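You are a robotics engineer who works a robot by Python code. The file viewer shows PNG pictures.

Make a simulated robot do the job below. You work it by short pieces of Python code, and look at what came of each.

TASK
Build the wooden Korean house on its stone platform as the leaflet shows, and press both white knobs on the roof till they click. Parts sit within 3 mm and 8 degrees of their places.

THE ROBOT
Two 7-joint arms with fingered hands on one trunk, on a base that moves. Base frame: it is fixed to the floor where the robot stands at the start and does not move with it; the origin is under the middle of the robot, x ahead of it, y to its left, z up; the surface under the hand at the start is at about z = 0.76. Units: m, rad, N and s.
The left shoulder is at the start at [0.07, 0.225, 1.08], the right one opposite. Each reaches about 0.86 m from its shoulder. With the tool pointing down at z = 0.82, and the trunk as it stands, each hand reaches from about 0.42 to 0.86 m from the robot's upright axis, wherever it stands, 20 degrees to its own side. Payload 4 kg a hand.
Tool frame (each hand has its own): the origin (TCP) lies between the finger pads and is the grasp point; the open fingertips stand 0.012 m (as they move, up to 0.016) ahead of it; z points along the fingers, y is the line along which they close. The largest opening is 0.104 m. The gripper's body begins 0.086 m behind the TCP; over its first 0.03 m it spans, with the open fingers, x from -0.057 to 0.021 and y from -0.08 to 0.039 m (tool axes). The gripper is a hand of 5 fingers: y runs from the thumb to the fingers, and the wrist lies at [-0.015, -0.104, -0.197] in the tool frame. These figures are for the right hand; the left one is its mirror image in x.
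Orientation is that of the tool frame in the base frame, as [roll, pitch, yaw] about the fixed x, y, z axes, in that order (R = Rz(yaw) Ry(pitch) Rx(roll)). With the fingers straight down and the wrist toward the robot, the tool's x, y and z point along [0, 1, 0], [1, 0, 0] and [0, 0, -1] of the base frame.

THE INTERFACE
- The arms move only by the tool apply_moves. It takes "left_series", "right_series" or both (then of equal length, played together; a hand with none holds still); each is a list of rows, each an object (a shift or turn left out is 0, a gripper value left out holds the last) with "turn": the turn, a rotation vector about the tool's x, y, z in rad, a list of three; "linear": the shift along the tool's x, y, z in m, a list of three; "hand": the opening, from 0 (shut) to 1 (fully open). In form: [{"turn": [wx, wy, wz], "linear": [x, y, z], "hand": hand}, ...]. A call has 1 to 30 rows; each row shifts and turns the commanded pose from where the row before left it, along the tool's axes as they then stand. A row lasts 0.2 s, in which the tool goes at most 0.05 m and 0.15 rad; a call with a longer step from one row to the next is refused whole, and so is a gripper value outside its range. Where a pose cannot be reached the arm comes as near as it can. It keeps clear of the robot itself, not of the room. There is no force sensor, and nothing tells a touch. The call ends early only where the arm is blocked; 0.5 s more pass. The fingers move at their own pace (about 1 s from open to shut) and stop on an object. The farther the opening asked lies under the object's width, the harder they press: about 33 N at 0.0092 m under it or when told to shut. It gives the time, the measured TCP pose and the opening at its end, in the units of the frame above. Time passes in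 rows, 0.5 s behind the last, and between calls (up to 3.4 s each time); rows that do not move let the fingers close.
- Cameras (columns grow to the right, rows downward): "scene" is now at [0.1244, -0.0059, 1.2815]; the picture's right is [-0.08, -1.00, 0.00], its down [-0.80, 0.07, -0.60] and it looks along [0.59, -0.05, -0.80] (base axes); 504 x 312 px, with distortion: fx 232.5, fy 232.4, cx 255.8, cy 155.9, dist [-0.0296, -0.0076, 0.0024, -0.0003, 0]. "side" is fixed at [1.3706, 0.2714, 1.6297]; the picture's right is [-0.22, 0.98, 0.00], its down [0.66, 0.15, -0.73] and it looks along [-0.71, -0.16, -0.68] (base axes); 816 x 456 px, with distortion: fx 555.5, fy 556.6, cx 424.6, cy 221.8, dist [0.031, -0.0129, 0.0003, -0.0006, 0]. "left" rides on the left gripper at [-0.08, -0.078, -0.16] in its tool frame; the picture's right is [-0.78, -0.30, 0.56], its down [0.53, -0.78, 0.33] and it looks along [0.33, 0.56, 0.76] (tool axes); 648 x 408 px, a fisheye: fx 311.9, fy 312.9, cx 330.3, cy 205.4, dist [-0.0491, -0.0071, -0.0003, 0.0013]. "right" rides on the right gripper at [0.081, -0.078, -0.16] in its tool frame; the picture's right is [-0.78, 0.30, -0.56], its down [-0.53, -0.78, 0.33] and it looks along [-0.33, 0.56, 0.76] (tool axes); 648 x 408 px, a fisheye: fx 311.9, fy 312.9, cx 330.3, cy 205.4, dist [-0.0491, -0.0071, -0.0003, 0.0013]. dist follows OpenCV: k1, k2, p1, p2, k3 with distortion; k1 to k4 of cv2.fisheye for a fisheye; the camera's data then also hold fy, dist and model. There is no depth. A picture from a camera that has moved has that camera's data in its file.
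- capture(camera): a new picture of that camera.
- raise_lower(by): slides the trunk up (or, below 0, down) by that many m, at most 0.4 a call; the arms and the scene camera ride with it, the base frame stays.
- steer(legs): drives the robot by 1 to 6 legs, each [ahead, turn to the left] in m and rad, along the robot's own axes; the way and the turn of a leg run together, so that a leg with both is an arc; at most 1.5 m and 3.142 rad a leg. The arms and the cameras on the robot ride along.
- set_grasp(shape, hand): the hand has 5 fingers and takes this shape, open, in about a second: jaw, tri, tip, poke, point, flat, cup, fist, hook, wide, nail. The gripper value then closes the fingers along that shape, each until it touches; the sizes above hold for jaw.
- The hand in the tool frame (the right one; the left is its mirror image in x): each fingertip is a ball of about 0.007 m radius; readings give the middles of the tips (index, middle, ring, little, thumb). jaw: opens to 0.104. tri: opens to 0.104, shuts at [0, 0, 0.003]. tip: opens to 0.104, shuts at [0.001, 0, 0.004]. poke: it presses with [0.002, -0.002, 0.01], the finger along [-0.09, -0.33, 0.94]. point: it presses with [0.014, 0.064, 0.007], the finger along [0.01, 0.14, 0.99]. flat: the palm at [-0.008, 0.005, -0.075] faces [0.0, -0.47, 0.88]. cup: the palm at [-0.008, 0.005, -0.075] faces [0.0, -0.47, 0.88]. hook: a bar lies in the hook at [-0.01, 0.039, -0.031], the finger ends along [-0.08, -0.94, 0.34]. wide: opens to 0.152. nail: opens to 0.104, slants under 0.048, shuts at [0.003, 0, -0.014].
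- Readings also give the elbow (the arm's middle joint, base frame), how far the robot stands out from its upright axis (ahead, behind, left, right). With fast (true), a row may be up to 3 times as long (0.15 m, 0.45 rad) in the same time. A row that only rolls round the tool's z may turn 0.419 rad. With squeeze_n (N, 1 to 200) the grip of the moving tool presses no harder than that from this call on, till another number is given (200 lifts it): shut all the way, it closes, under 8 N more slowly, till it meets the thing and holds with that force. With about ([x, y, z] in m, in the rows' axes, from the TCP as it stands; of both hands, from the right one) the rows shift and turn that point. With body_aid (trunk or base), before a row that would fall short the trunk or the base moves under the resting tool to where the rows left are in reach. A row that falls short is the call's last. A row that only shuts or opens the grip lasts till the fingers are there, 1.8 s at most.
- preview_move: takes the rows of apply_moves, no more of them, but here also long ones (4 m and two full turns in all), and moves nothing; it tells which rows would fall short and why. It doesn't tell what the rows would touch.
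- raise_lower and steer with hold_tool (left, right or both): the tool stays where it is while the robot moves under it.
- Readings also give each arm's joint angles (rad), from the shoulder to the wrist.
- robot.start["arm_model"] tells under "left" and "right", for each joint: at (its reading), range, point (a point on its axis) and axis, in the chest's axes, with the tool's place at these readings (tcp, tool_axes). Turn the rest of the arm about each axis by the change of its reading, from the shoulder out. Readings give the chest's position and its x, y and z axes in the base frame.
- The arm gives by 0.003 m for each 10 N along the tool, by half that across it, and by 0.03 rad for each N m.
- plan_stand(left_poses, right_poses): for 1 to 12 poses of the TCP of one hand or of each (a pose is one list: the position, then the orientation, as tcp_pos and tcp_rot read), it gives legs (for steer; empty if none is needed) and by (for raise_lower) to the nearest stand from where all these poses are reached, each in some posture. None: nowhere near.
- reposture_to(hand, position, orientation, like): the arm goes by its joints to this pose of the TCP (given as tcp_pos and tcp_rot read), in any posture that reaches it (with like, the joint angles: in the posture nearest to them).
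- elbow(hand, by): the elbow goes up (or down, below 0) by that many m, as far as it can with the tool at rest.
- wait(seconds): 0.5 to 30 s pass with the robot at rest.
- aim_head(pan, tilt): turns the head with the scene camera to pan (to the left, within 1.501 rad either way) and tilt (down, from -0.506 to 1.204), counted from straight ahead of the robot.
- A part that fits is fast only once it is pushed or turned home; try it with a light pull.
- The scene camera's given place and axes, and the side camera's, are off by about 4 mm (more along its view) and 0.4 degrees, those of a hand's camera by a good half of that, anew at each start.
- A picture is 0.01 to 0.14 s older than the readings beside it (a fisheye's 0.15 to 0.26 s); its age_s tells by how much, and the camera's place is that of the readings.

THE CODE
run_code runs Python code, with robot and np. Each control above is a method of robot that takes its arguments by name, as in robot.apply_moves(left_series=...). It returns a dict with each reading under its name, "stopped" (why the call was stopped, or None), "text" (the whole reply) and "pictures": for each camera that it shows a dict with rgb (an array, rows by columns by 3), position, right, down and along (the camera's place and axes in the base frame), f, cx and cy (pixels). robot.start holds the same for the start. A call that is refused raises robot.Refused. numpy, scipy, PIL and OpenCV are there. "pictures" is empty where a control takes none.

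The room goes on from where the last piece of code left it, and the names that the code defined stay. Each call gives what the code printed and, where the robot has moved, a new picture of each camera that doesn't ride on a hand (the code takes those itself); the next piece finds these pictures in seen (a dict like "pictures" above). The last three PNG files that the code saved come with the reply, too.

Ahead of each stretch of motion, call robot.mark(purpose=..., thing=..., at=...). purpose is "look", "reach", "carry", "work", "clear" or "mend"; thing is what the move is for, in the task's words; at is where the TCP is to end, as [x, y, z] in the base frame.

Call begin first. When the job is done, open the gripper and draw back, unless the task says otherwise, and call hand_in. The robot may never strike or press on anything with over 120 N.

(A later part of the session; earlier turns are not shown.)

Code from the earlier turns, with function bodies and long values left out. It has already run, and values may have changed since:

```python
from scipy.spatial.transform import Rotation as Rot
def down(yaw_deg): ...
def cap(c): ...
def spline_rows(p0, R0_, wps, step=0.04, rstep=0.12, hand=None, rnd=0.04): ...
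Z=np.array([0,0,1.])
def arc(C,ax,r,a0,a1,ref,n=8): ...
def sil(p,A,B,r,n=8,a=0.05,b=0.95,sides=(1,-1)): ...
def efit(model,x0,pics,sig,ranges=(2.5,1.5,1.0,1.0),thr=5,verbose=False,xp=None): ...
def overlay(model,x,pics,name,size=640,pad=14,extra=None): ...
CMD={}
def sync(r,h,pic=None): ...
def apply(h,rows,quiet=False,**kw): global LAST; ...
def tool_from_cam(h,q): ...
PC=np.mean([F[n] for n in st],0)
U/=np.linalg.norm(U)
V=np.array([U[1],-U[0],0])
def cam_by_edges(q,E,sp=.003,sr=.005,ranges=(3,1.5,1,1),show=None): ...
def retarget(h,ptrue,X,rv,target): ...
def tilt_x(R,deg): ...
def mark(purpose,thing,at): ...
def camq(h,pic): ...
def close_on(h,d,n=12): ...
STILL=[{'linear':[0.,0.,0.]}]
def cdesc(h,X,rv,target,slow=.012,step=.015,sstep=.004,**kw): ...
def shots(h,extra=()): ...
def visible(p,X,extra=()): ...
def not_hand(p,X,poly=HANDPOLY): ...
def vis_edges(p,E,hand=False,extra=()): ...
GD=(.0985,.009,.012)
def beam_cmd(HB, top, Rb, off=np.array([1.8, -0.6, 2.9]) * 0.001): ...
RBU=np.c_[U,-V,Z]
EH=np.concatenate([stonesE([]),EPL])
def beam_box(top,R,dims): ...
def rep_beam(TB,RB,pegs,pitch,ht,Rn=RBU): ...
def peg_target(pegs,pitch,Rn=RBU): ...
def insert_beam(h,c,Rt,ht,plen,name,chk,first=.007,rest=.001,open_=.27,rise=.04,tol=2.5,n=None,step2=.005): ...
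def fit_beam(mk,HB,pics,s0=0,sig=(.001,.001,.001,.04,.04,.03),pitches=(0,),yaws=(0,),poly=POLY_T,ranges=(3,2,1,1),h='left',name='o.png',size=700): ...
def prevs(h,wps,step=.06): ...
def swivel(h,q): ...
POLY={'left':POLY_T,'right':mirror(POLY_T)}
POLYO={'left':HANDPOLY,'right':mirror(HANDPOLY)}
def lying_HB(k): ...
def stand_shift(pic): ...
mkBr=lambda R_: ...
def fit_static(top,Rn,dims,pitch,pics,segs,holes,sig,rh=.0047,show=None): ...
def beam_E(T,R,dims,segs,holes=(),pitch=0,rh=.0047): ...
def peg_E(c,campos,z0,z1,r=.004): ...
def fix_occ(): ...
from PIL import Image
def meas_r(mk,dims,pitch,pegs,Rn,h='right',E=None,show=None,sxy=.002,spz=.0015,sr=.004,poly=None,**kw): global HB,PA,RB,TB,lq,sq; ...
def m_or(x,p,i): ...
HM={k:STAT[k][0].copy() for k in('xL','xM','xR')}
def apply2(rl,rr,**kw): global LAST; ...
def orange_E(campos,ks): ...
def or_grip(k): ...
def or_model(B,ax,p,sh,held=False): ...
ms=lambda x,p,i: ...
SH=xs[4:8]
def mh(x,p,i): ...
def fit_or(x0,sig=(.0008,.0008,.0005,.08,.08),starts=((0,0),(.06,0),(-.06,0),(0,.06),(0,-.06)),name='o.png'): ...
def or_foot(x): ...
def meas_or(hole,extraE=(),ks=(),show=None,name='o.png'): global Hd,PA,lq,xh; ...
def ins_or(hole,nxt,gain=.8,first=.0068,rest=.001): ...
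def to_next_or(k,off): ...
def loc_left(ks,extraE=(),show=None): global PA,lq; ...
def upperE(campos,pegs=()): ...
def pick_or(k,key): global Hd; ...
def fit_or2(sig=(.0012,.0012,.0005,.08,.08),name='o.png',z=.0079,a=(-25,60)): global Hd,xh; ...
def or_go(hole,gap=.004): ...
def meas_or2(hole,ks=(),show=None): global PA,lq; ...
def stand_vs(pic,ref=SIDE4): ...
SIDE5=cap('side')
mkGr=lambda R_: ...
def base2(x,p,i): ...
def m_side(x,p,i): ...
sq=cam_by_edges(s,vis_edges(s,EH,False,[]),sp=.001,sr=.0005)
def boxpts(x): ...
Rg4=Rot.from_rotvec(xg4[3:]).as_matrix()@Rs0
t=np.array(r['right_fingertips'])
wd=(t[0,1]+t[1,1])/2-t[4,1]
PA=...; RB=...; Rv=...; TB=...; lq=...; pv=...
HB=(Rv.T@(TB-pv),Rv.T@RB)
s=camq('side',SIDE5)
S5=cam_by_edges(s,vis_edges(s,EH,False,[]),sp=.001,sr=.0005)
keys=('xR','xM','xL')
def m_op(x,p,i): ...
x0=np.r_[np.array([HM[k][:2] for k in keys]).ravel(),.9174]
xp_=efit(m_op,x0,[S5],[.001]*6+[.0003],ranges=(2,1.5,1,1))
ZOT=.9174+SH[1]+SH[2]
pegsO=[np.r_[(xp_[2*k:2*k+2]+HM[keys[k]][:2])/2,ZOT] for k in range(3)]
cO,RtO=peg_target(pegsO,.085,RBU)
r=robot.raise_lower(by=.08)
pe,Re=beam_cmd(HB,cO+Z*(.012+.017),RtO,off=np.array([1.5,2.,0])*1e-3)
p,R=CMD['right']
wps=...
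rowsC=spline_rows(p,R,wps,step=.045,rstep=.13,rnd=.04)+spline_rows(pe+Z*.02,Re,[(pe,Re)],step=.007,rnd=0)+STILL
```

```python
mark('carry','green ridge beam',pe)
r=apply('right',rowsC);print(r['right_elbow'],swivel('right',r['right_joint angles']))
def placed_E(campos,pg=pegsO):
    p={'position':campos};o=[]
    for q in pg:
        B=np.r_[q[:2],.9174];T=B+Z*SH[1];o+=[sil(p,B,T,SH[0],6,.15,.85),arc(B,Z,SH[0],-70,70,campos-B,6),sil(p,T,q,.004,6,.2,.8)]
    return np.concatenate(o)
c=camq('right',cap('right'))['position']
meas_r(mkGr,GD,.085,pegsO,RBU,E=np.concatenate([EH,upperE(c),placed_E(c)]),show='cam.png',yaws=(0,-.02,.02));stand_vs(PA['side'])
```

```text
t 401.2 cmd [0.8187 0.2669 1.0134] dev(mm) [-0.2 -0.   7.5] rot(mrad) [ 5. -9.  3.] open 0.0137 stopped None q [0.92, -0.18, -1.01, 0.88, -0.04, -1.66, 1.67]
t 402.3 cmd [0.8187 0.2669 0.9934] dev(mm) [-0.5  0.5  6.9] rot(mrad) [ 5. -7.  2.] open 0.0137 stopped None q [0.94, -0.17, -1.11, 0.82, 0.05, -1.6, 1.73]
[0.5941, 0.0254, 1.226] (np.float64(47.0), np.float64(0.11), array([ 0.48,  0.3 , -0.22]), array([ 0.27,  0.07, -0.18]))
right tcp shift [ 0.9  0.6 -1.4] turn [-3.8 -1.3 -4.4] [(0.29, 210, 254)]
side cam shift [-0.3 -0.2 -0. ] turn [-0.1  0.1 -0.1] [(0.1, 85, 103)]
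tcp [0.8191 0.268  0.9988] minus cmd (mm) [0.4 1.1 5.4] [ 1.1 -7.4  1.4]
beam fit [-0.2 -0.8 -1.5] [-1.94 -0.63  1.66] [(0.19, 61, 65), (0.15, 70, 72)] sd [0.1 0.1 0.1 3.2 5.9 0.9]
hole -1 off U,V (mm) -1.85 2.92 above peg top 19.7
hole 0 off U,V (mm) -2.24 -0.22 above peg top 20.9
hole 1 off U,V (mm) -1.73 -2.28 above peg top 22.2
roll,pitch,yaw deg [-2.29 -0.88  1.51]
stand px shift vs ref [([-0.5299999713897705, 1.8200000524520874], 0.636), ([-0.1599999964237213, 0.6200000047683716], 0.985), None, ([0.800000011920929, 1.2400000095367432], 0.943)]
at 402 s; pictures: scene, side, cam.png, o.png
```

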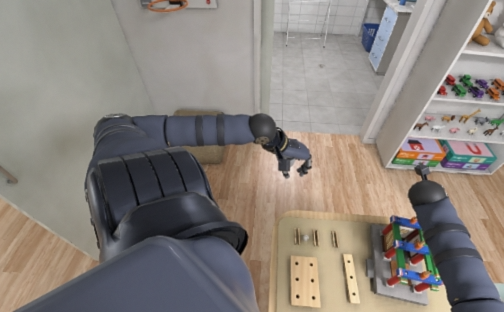

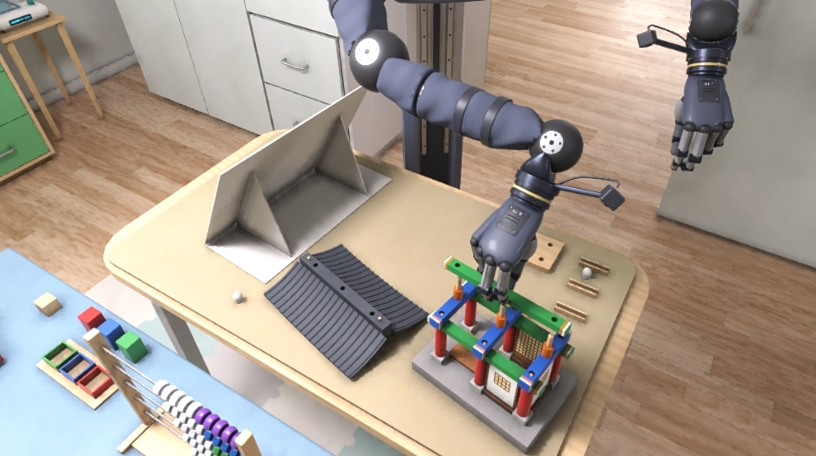

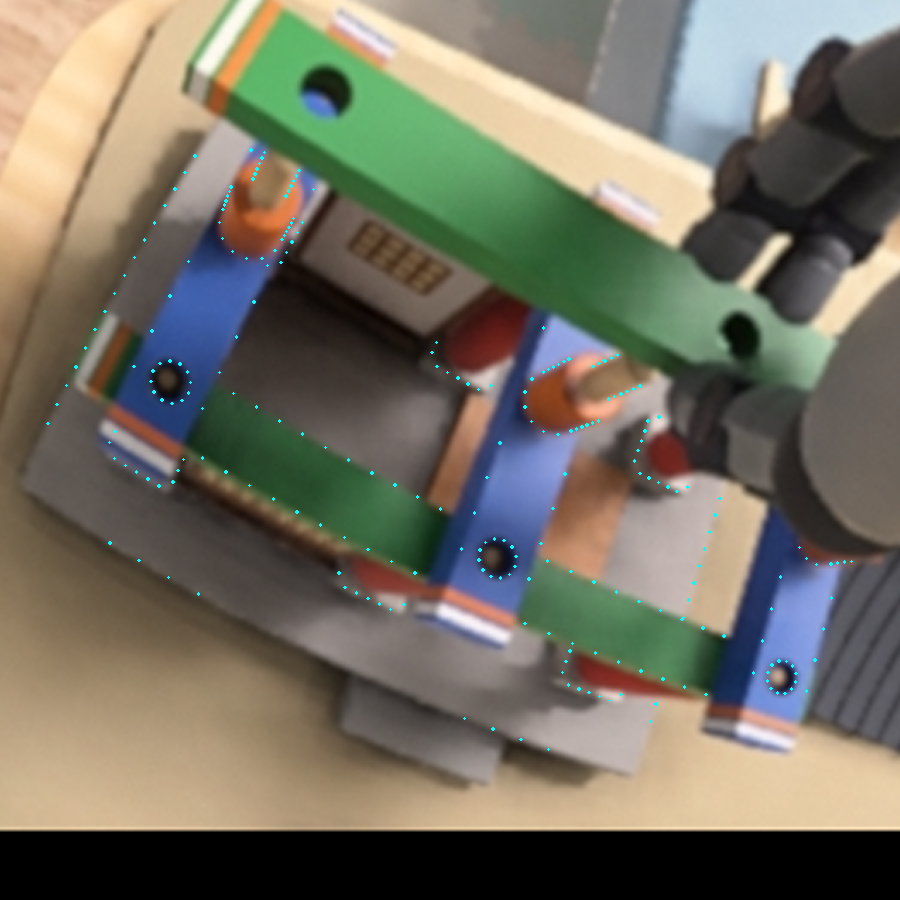

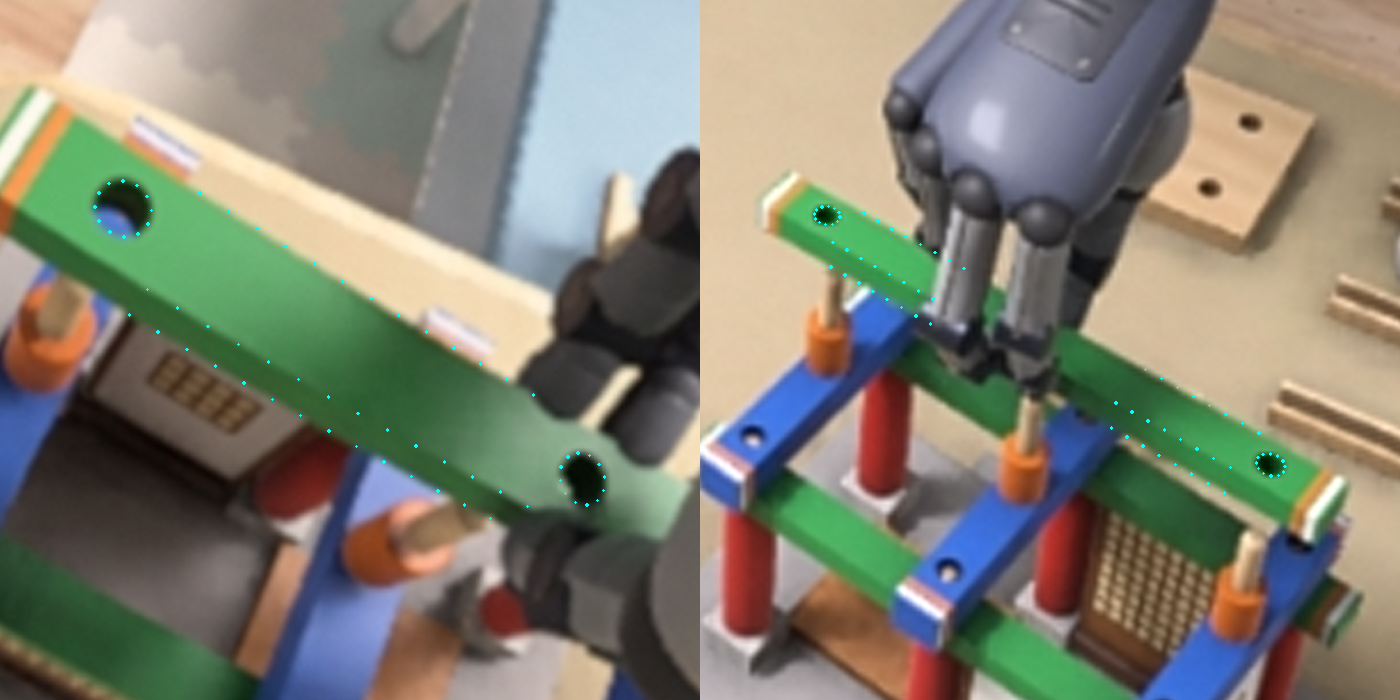

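```python
def refit_pegs(pics,extra):
    x0=np.r_[np.array(pegsO)[:,:2].ravel(),.9174];ms=[]
    def full(x,p,i):
        o=[]
        for k in range(3):
            B=np.r_[x[2*k:2*k+2],x[6]];T=B+Z*SH[1];Pt=T+Z*SH[2];v=p['position']-B
            o+=[sil(p,B,T,SH[0],7,.15,.85),arc(B,Z,SH[0],-70,70,v,7),sil(p,T,Pt,.004,8,.15,.8)]
        return np.concatenate(o)
    for i,(p,h) in enumerate(pics):
        E_=full(x0,p,i);ok=visible(p,E_[:,:3],extra)
        if h: ok&=not_hand(p,E_[:,:3],POLYO[h])
        ms.append(ok)
    m=lambda x,p,i: full(x,p,i)[ms[i]];P=[p for p,h in pics]
    x=efit(m,x0,P,[.001]*6+[.0002],ranges=(2,1.5,1,1));print('pegs U,V',[((x[2*k:2*k+2]-PC[:2])@np.c_[U[:2],V[:2]]*1000).round(2).tolist() for k in range(3)],efit.rms,(efit.sd*1000).round(2))
    return [np.r_[x[2*k:2*k+2],ZOT] for k in range(3)]
print([((q-PC)@np.c_[U,V]*1000).round(2).tolist() for q in pegsO])
pg2=refit_pegs([(lq,'right'),(sq,None),(S5,None)],list(beam_box(TB,RB,GD)))
pegsO=pg2;cO,RtO=peg_target(pegsO,.085,RBU);rep_beam(TB,RB,pegsO,.085,.012,RBU)
bot=TB-RB[:,2]*.012;t_=cO.copy();t_[:2]+=.2*(bot-cO)[:2]
mark('carry','green ridge beam',CMD['right'][0]-Z*.016)
r=cdesc('right',bot,Rot.from_matrix(RB@RtO.T).as_rotvec(),t_+Z*.0055)
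c=camq('right',cap('right'))['position']
meas_r(mkGr,GD,.085,pegsO,RBU,E=np.concatenate([EH,upperE(c),placed_E(c,pegsO)]),yaws=(0,-.02,.02))
```

```text
[[-85.17, -1.56], [0.19, -0.68], [84.64, -0.88]]
pegs U,V [[-85.12, -1.61], [0.3, -0.97], [84.38, -1.47]] [(0.3, 64, 77), (0.2, 106, 111), (0.2, 107, 111)] [0.18 0.08 0.06 0.07 0.15 0.05 0.13]
hole -1 off U,V (mm) -1.9 2.98 above peg top 19.7
hole 0 off U,V (mm) -2.36 0.07 above peg top 20.9
hole 1 off U,V (mm) -1.47 -1.7 above peg top 22.2
roll,pitch,yaw deg [-2.29 -0.88  1.51]
t 403.7 cmd [0.8197 0.2683 0.9778] dev(mm) [-0.9  1.8  7. ] rot(mrad) [ 5. -9.  2.] open 0.0137 stopped None q [1.01, -0.19, -1.25, 0.69, 0.25, -1.54, 1.8]
right tcp shift [ 1.5 -0.4 -1.2] turn [-3.3 -1.4 -2.8] [(0.26, 178, 213)]
side cam shift [-0.3 -0.2 -0. ] turn [-0.1  0.1 -0.1] [(0.1, 89, 103)]
tcp [0.8203 0.2696 0.9836] minus cmd (mm) [0.6 1.3 5.8] [  1.1 -10.3   0. ]
beam fit [-0.3  0.4  0.8] [ 0.18  0.13 -0.11] [(0.11, 58, 63), (0.1, 71, 72)] sd [0.1 0.1 0.1 3.3 6.2 0.9]
hole -1 off U,V (mm) 0.09 -0.43 above peg top 6.7
hole 0 off U,V (mm) -0.33 -0.74 above peg top 6.6
hole 1 off U,V (mm) 0.59 0.11 above peg top 6.6
roll,pitch,yaw deg [ 0.04  0.05 -0.23]
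at 404 s; pictures: scene, side, o.png
```

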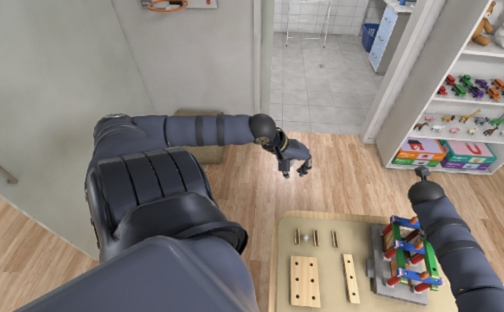

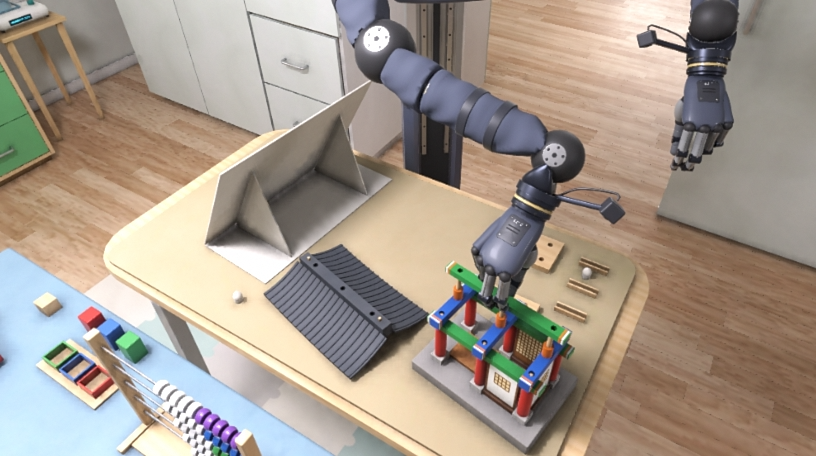

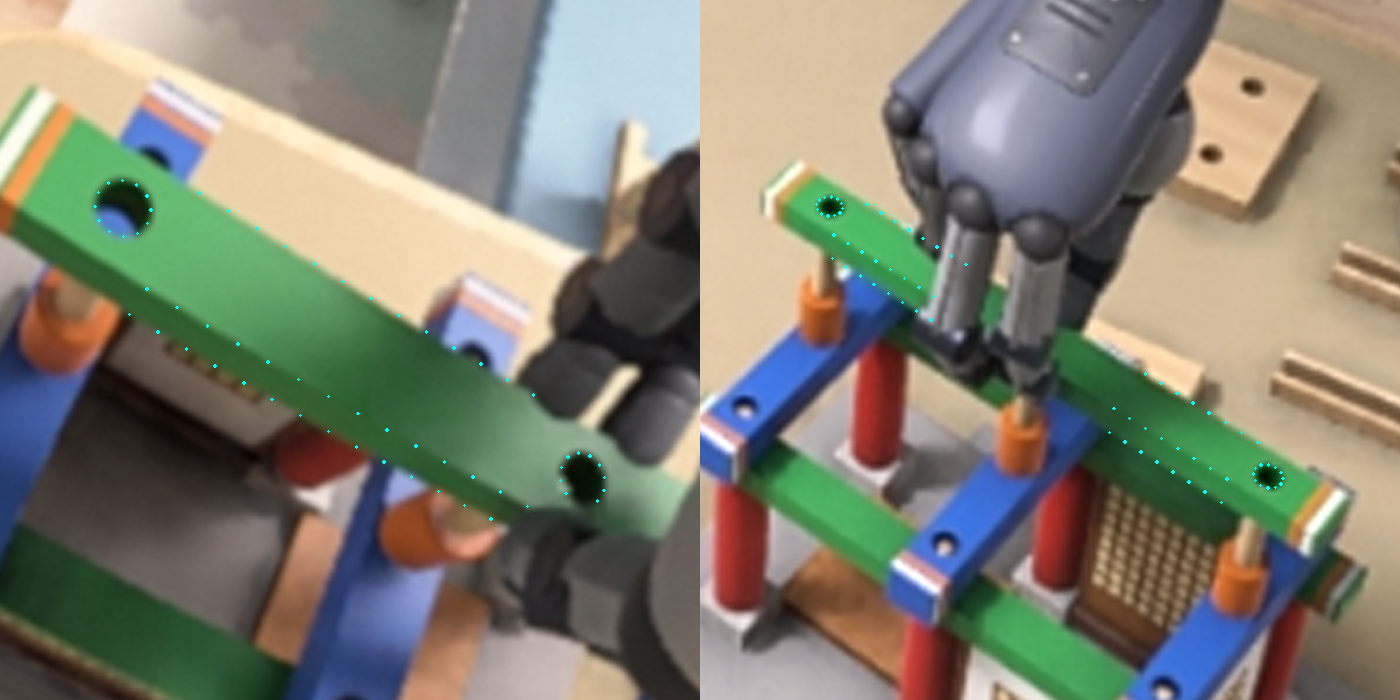

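```python
p,R=CMD['right'];print(robot.preview_move(right_series=spline_rows(p,R,[(p-Z*.032,R)],step=.005,rnd=0))['text'][:60])
bot=TB-RB[:,2]*.012;cc=cO.copy();cc[:2]+=.3*(bot-cO)[:2]
mark('carry','green ridge beam',p-Z*.031)
ok=insert_beam('right',cc,RtO,.012,.025,'green ridge beam',[TB+RB[:,0]*.096],first=.007,rise=.04,tol=3.5,open_=.28)
print(ok)
PA=shots('right');Image.fromarray(PA['right']['rgb']).save('r.png');stand_vs(PA['side'])
```

```text
every row is in reach
right fingertips at the last pose, as 
t 405.2 cmd [0.8199 0.2681 0.9642] dev(mm) [-2.   0.9  6.8] rot(mrad) [ 5. -6.  0.] open 0.0141 stopped None q [1.05, -0.21, -1.42, 0.62, 0.4, -1.47, 1.85]
extra dz -0.2 shift px [([-0.2199999988079071, 4.230000019073486], 0.915)]
NOT ON
False
stand px shift vs ref [([-0.7300000190734863, 1.340000033378601], 0.89), ([-0.1599999964237213, 0.6200000047683716], 0.985), None, ([0.8100000023841858, 1.2400000095367432], 0.945)]
at 405 s; pictures: scene, side, r.png
```

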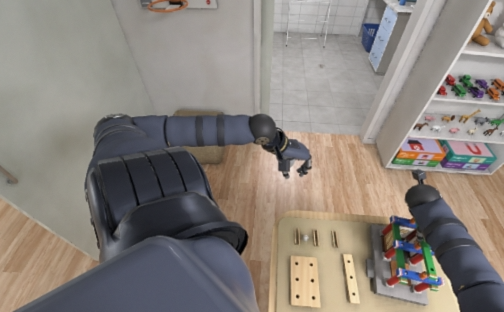

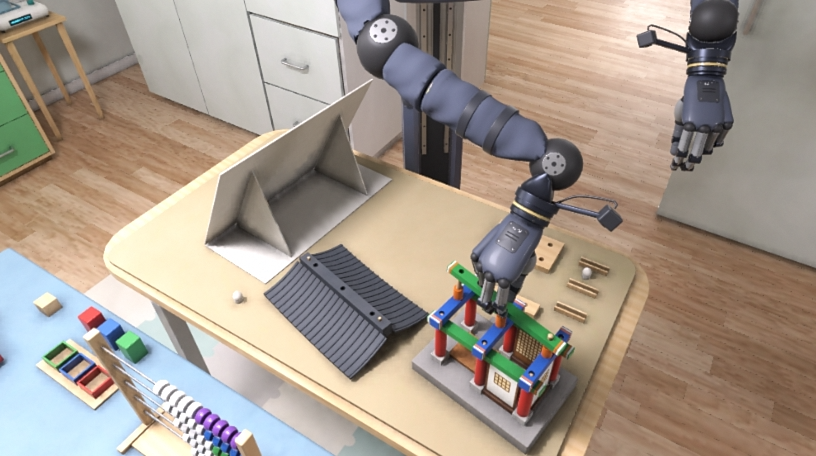

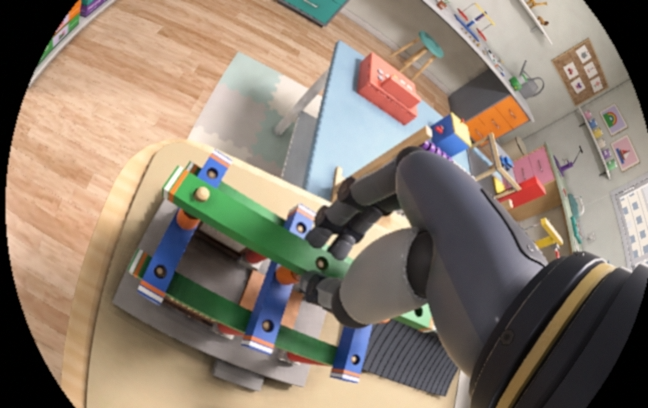

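```python
c=camq('right',PA['right'])['position']
meas_r(mkGr,GD,.085,pegsO,RBU,E=np.concatenate([EH,upperE(c)]),yaws=(0,-.015,.015),pitches=(0,.04,.08),sig=(.001,.001,.001,.05,.1,.03))
Image.fromarray(PA['side']['rgb'][250:380,425:585]).resize((1280,1040),Image.BICUBIC).save('s.png')
Image.fromarray(PA['scene']['rgb'][205:300,370:460]).resize((900,950),Image.BICUBIC).save('c.png')
```

```text
right tcp shift [ 2.2 -0.2 -1.8] turn [-2.9  0.3 -0.7] [(0.27, 177, 199)]
side cam shift [-0.3 -0.2 -0. ] turn [-0.1  0.1 -0. ] [(0.1, 84, 99)]
tcp [0.8201 0.2688 0.9691] minus cmd (mm) [0.2 0.7 5. ] [ 0.2 -6.3 -1.5]
beam fit [-0.1  1.4  1.3] [-0.07  5.96 -1.85] [(0.21, 59, 63), (0.11, 63, 72)] sd [0.1 0.1 0.1 3.7 6.4 1.1]
hole -1 off U,V (mm) -0.32 -3.67 above peg top 2.7
hole 0 off U,V (mm) -1.28 -1.32 above peg top -6.4
hole 1 off U,V (mm) -0.9 2.17 above peg top -15.5
roll,pitch,yaw deg [ 0.13  6.13 -2.03]
Traceback (most recent call last):
  File "code221", line 4, in <module>
    Image.fromarray(PA['scene']['rgb'][205:300,370:460]).resize((900,950),Image.BICUBIC).save('c.png')
                    ~~^^^^^^^^^
KeyError: 'scene'
at 405 s; pictures: o.png, s.png
```

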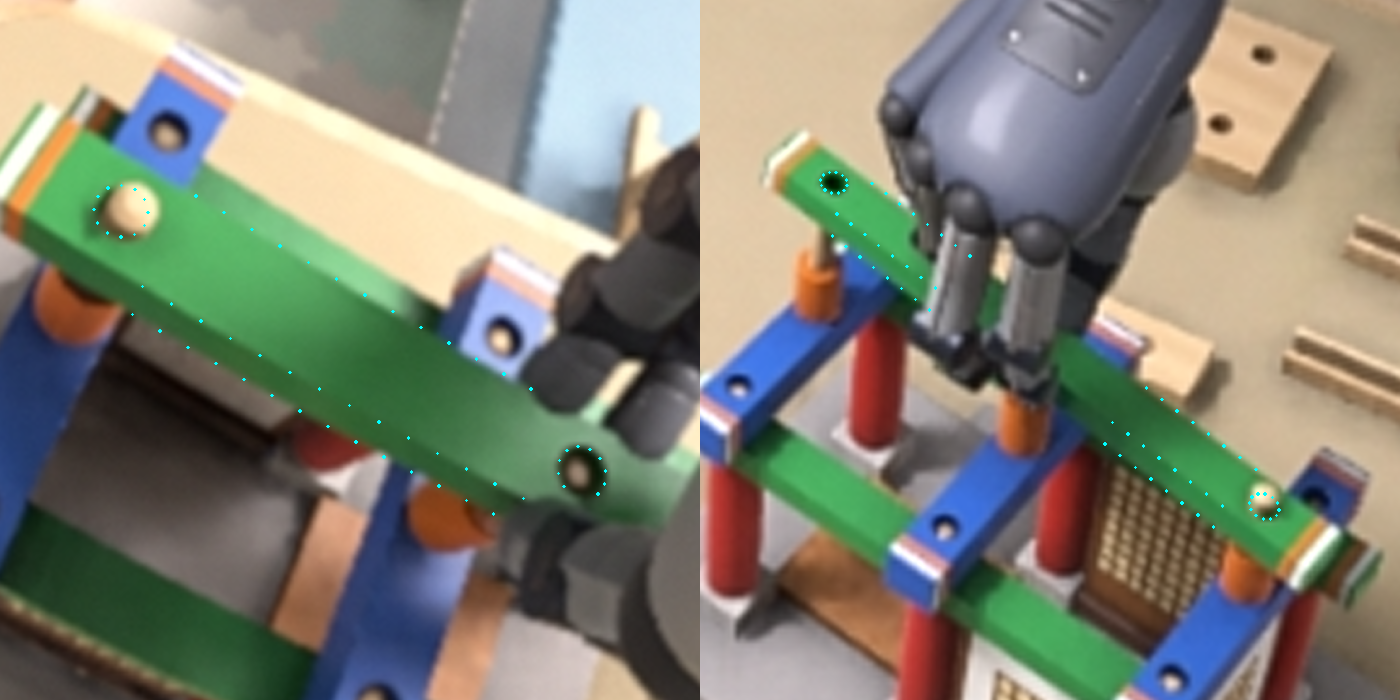

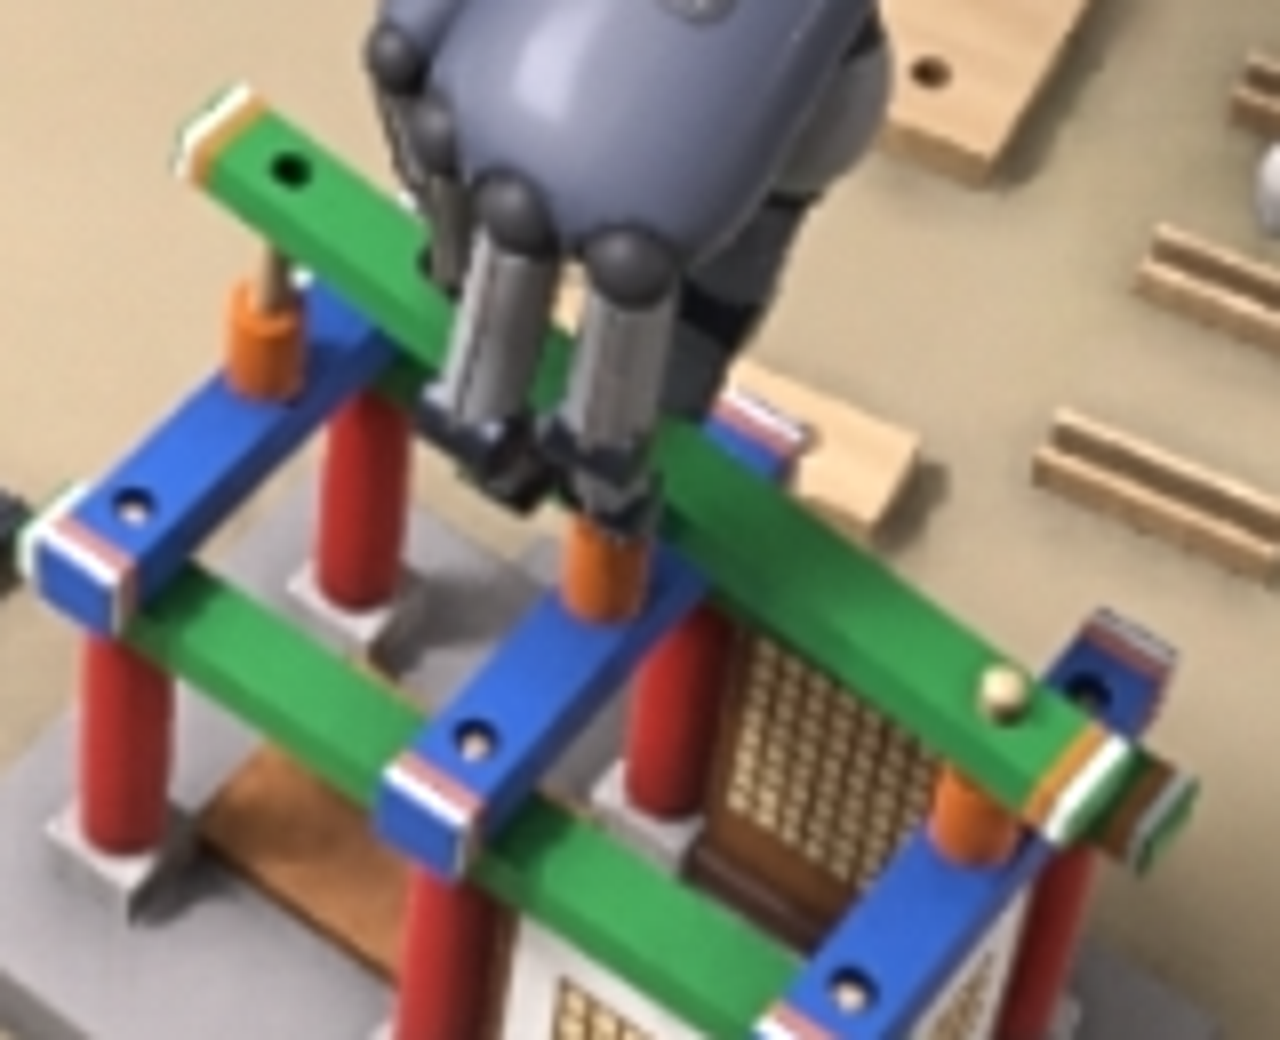

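```python
bot=TB-RB[:,2]*.012;d_=RB[:,0].copy();d_[2]=0;d_/=np.linalg.norm(d_);yw=np.arctan2(np.cross(RtO[:,0],d_)[2],RtO[:,0]@d_);print(np.degrees(yw))
p,R=CMD['right'];t_=np.r_[cO[:2]+.3*(bot-cO)[:2],bot[2]+.0025]
p2,R2=retarget('right',pv,bot,Z*yw,t_)
mark('mend','green ridge beam',p2)
r=apply('right',spline_rows(p,R,[(p+Z*.0025,R)],step=.003,rnd=0)+spline_rows(p+Z*.0025,R,[(p2,R2)],step=.003,rstep=.02,rnd=0)+STILL)
meas_r(mkGr,GD,.085,pegsO,RBU,E=np.concatenate([EH,upperE(c)]),yaws=(0,-.015,.015),pitches=(0,-.03),sig=(.001,.001,.001,.05,.1,.03))
Image.fromarray(PA['side']['rgb'][250:380,425:585]).resize((1280,1040),Image.BICUBIC).save('s.png')
```

```text
-1.981026488165171
t 406.2 cmd [0.8207 0.2684 0.9667] dev(mm) [-2.3  2.6  6.4] rot(mrad) [ 7. -7.  2.] open 0.0140 stopped None q [1.05, -0.18, -1.42, 0.67, 0.4, -1.47, 1.83]
right tcp shift [ 2.8 -0.7 -1.5] turn [-0.8  3.4  1.1] [(0.3, 175, 196)]
side cam shift [-0.3 -0.2 -0. ] turn [-0.1  0.  -0.1] [(0.1, 85, 99)]
tcp [0.8213 0.2703 0.9715] minus cmd (mm) [0.6 1.9 4.8] [ 7.7 -3.6  2.6]
beam fit [ 0.8 -0.8 -1.1] [ 1.22 -0.81 -0.73] [(0.2, 58, 63), (0.11, 70, 72)] sd [0.1 0.1 0.1 3.7 6.5 1.2]
hole -1 off U,V (mm) 1.17 -0.26 above peg top 2.4
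hole 0 off U,V (mm) 0.42 -0.14 above peg top -5.1
hole 1 off U,V (mm) 1.01 1.13 above peg top -12.6
roll,pitch,yaw deg [ 1.52  5.03 -0.58]
at 407 s; pictures: scene, side, o.png, s.png
```

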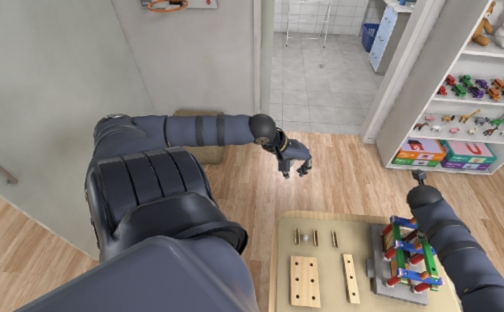

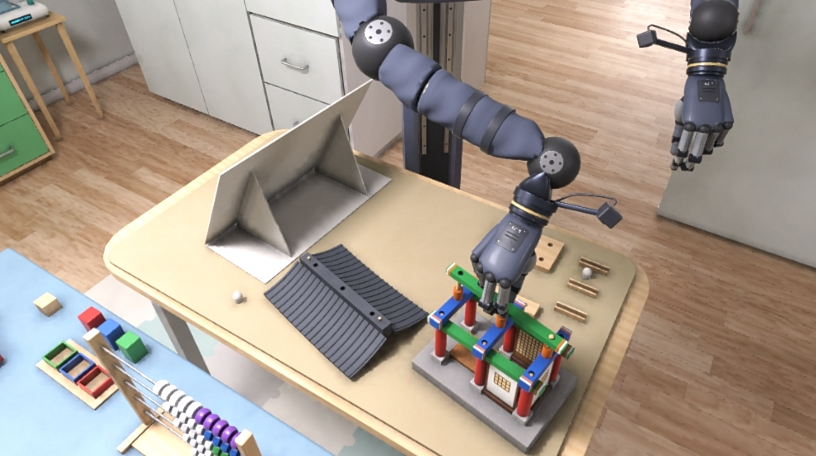

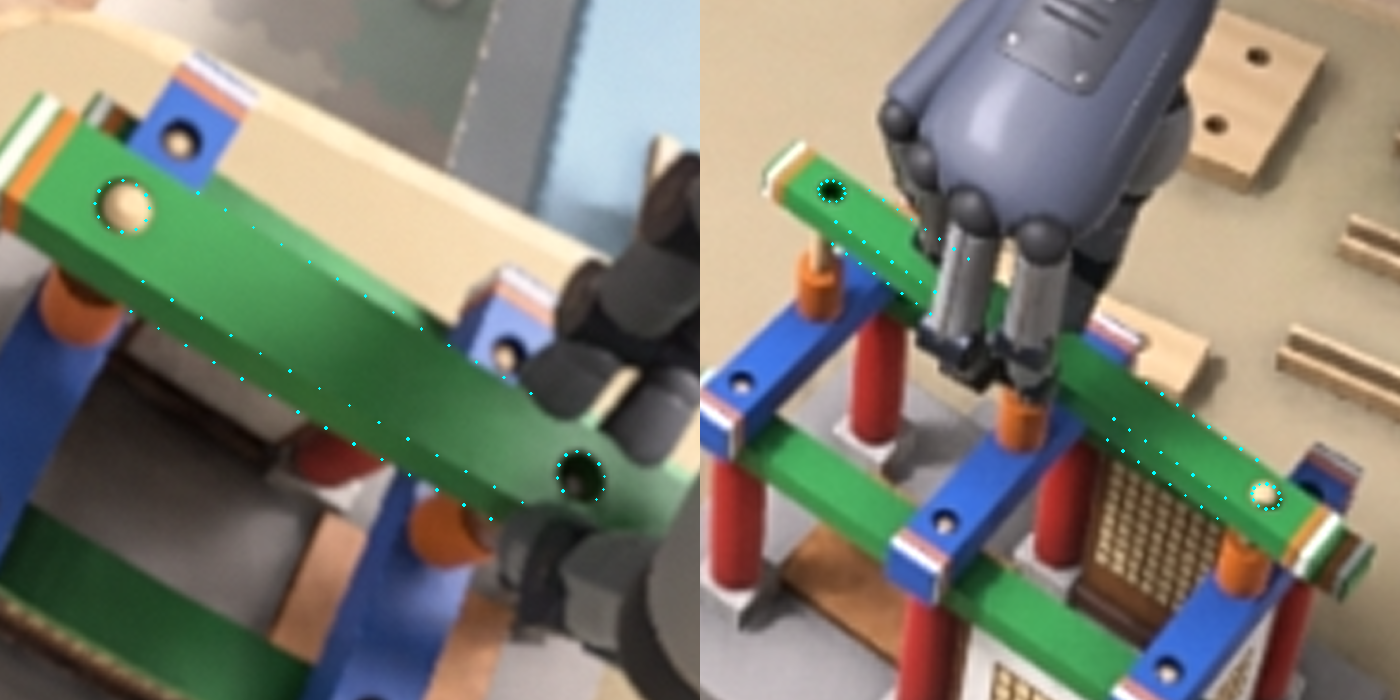

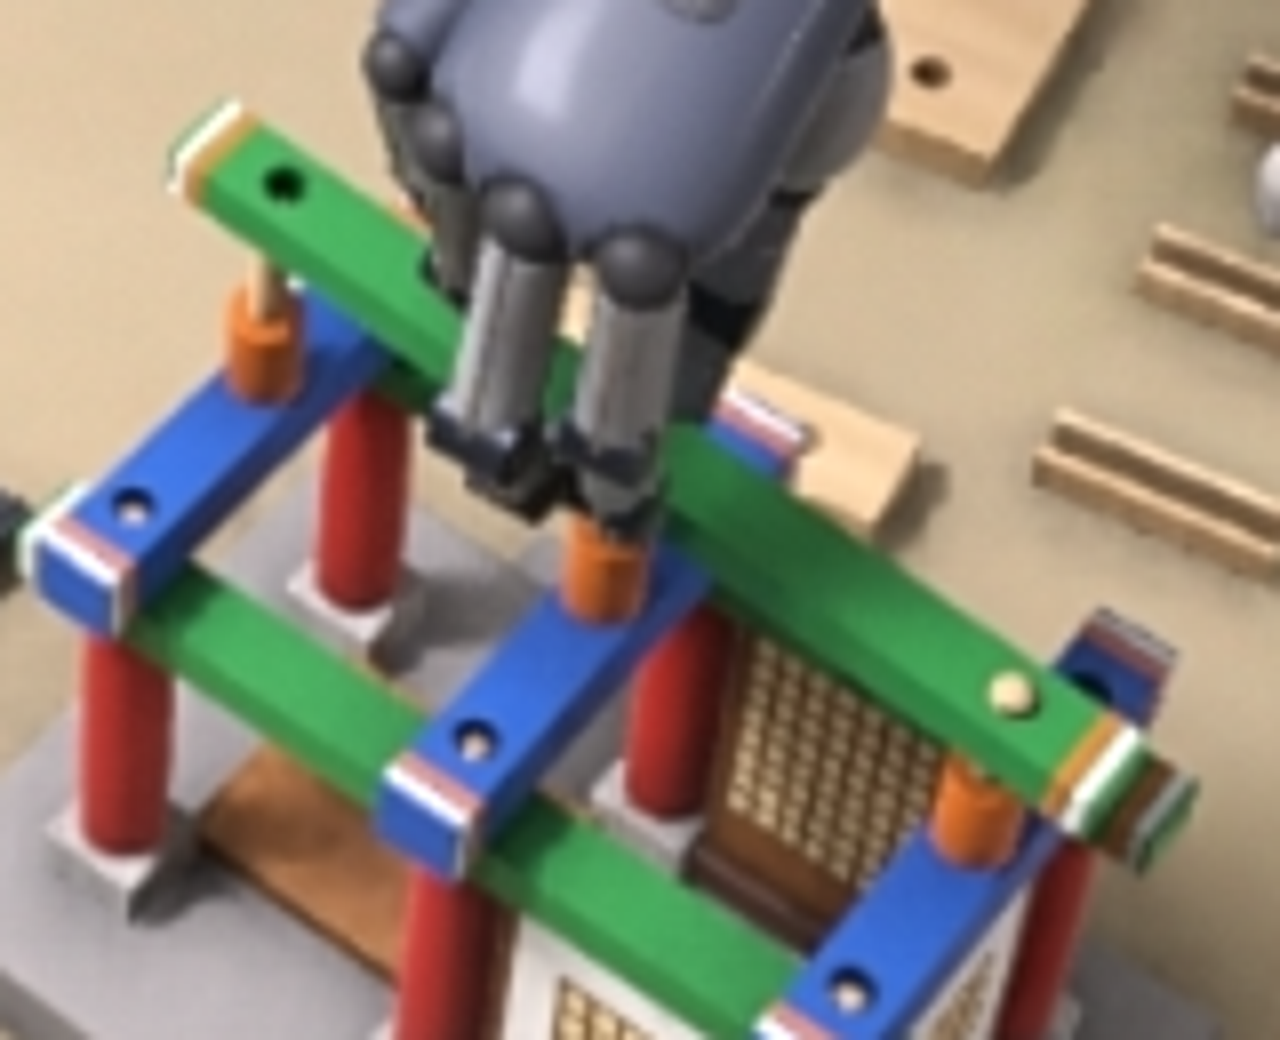

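```python
bot=TB-RB[:,2]*.012;rv=Rot.from_matrix(RB@RtO.T).as_rotvec();rv[2]*=.3
p,R=CMD['right'];t_=np.r_[(bot-U*.0005-V*.0002)[:2],bot[2]-.001]
p2,R2=retarget('right',pv,bot,rv,t_)
rows=spline_rows(p,R,[(p2,R2)],step=.003,rstep=.022,rnd=0)+STILL;print(len(rows),robot.preview_move(right_series=rows)['text'][:30])
mark('mend','green ridge beam',p2)
r=apply('right',rows)
HB_=HB
meas_r(mkGr,GD,.085,pegsO,RBU,E=np.concatenate([EH,upperE(c)]),yaws=(0,-.015,.015),pitches=(0,.04,.08),sig=(.001,.001,.001,.05,.1,.03))
Image.fromarray(PA['side']['rgb'][250:380,425:585]).resize((1280,1040),Image.BICUBIC).save('s.png')
```

```text
6 every row is in reach
right fi
t 408.0 cmd [0.8195 0.2673 0.9659] dev(mm) [-1.7  1.8  7.3] rot(mrad) [ 1. -0. -0.] open 0.0128 stopped None q [1.02, -0.1, -1.43, 0.82, 0.35, -1.48, 1.93]
right tcp shift [ 1.8 -0.6 -1.7] turn [-3.4 -1.3 -2.2] [(0.26, 169, 189)]
side cam shift [-0.3 -0.2 -0.1] turn [-0.   0.1 -0.1] [(0.1, 85, 99)]
tcp [0.8196 0.2684 0.9715] minus cmd (mm) [0.1 1.1 5.6] [ 0.1 -0.6 -1.2]
beam fit [-0.2 -0.6 -0.3] [ 0.34 -4.04  2.5 ] [(0.13, 59, 65), (0.15, 55, 72)] sd [0.1 0.1 0.1 3.6 6.3 1.1]
hole -1 off U,V (mm) -0.19 2.96 above peg top -10.9
hole 0 off U,V (mm) -0.82 -0.39 above peg top -5.6
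hole 1 off U,V (mm) -0.1 -2.6 above peg top -0.3
roll,pitch,yaw deg [ 0.3  -3.59  1.84]
at 408 s; pictures: scene, side, o.png, s.png
```

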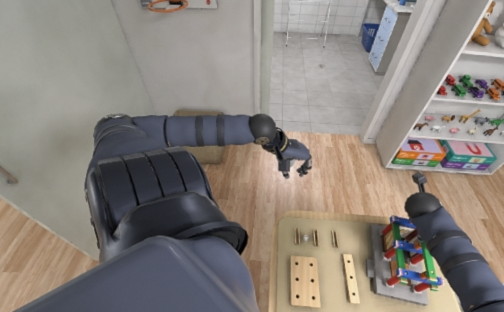

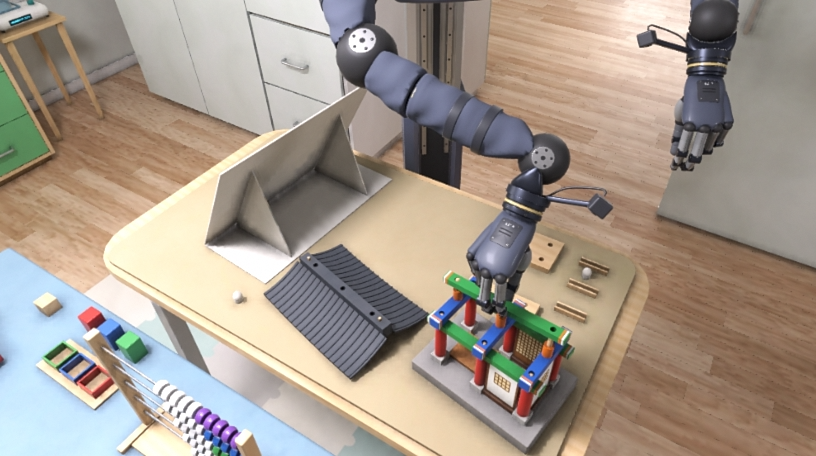

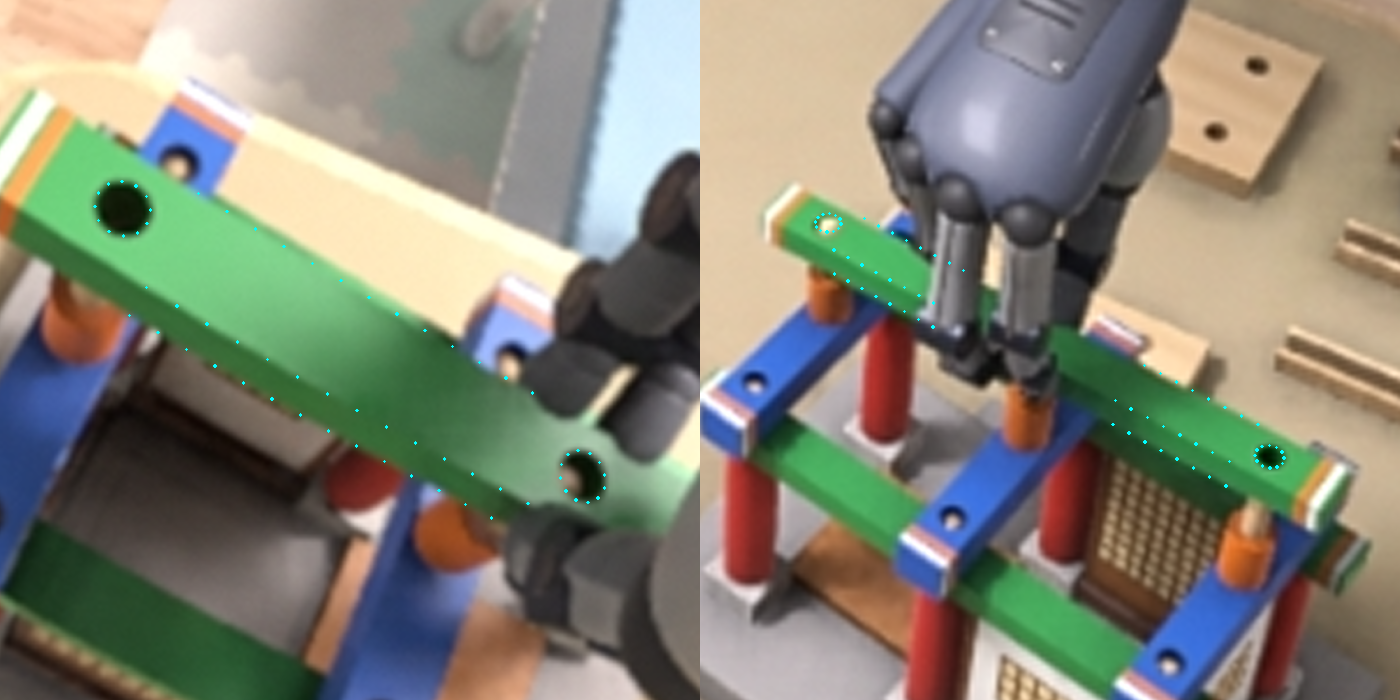

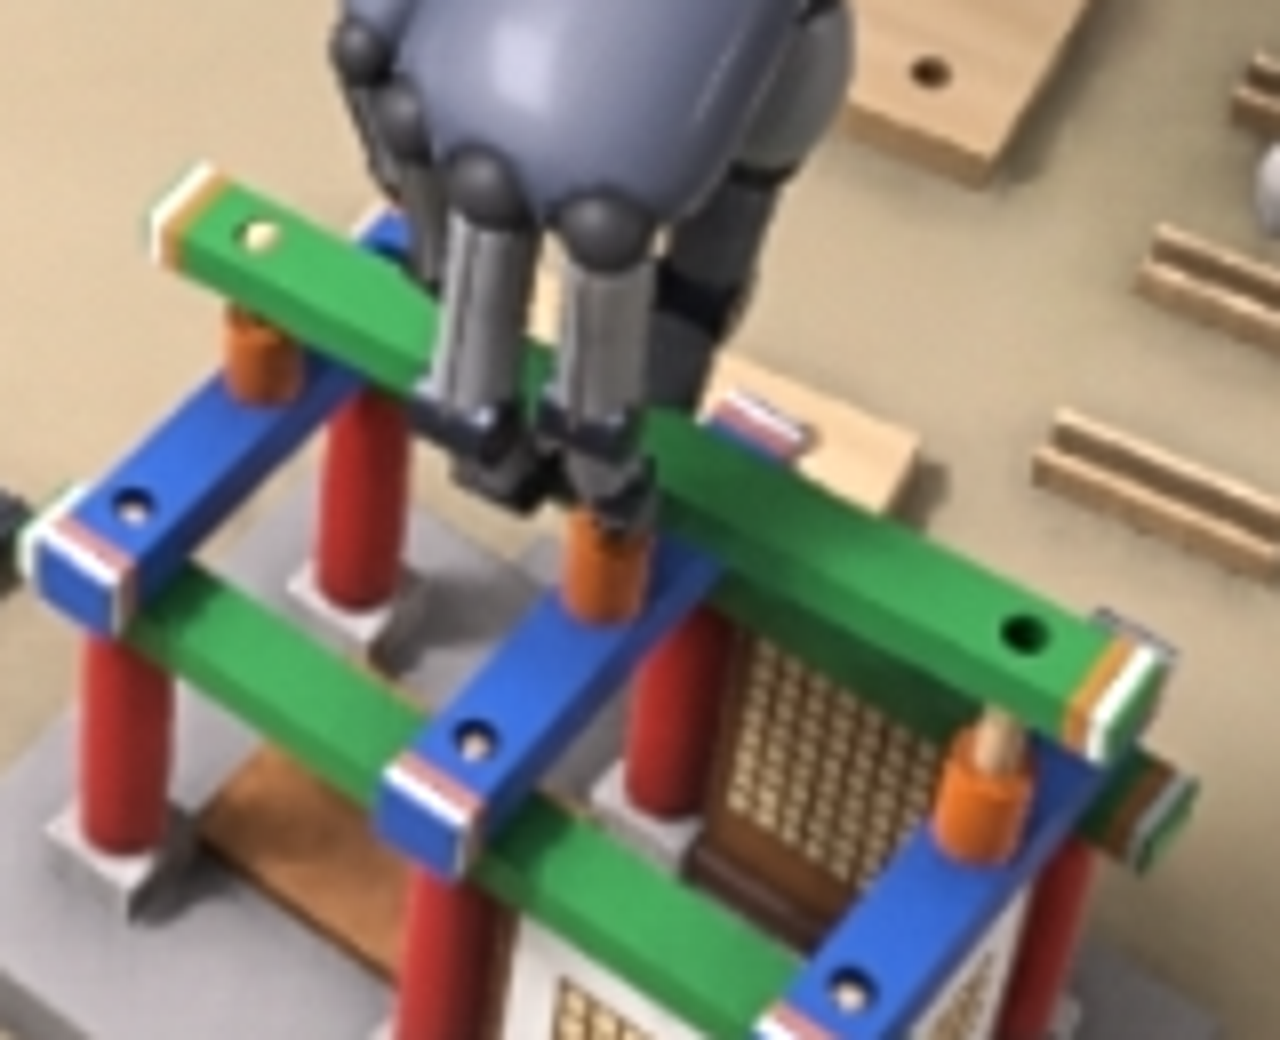

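```python
bot=TB-RB[:,2]*.012;d_=RB[:,0].copy();d_[2]=0;d_/=np.linalg.norm(d_);yw=np.arctan2(np.cross(RtO[:,0],d_)[2],RtO[:,0]@d_);print(np.degrees(yw))
p,R=CMD['right']
p1,R1=retarget('right',pv,bot,Z*yw*.75,bot+U*.0003+V*.0002)
rv=Rot.from_matrix(RB@RtO.T).as_rotvec();rv[2]=yw*.75
p2,R2=retarget('right',pv,bot,rv,bot+U*.0003+V*.0002-Z*.0055)
rows=spline_rows(p,R,[(p1,R1)],step=.003,rstep=.015,rnd=0)+spline_rows(p1,R1,[(p2,R2)],step=.003,rstep=.022,rnd=0)+STILL;print(len(rows),robot.preview_move(right_series=rows)['text'][:30])
mark('mend','green ridge beam',p2)
r=apply('right',rows)
meas_r(mkGr,GD,.085,pegsO,RBU,E=np.concatenate([EH,upperE(c)]),yaws=(0,-.015,.015),pitches=(0,-.04,-.08),sig=(.001,.001,.001,.05,.1,.03))
Image.fromarray(PA['side']['rgb'][250:380,425:585]).resize((1280,1040),Image.BICUBIC).save('s.png')
```

```text
1.8794085271848355
6 every row is in reach
right fi
t 409.5 cmd [0.8202 0.2681 0.9603] dev(mm) [-1.   1.1  6.4] rot(mrad) [ 5. -2. -1.] open 0.0128 stopped None q [1.03, -0.19, -1.43, 0.66, 0.36, -1.46, 1.88]
right tcp shift [ 1.8 -0.1 -1.5] turn [-2.  -0.3 -2.5] [(0.28, 180, 199)]
side cam shift [-0.3 -0.2  0. ] turn [-0.1  0.1 -0.1] [(0.1, 84, 98)]
tcp [0.8209 0.2691 0.9652] minus cmd (mm) [0.7 1.  4.9] [ 3.  -3.4 -0.5]
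beam fit [ 0.3  0.4 -0. ] [ 0.23 -0.91  0.79] [(0.16, 57, 65), (0.13, 67, 72)] sd [0.1 0.1 0.1 3.4 6.1 1. ]
hole -1 off U,V (mm) 0.8 2.92 above peg top -13.6
hole 0 off U,V (mm) 0.34 0.41 above peg top -11.9
hole 1 off U,V (mm) 1.23 -0.94 above peg top -10.2
roll,pitch,yaw deg [ 0.19 -1.13  1.25]
at 410 s; pictures: scene, side, o.png, s.png
```

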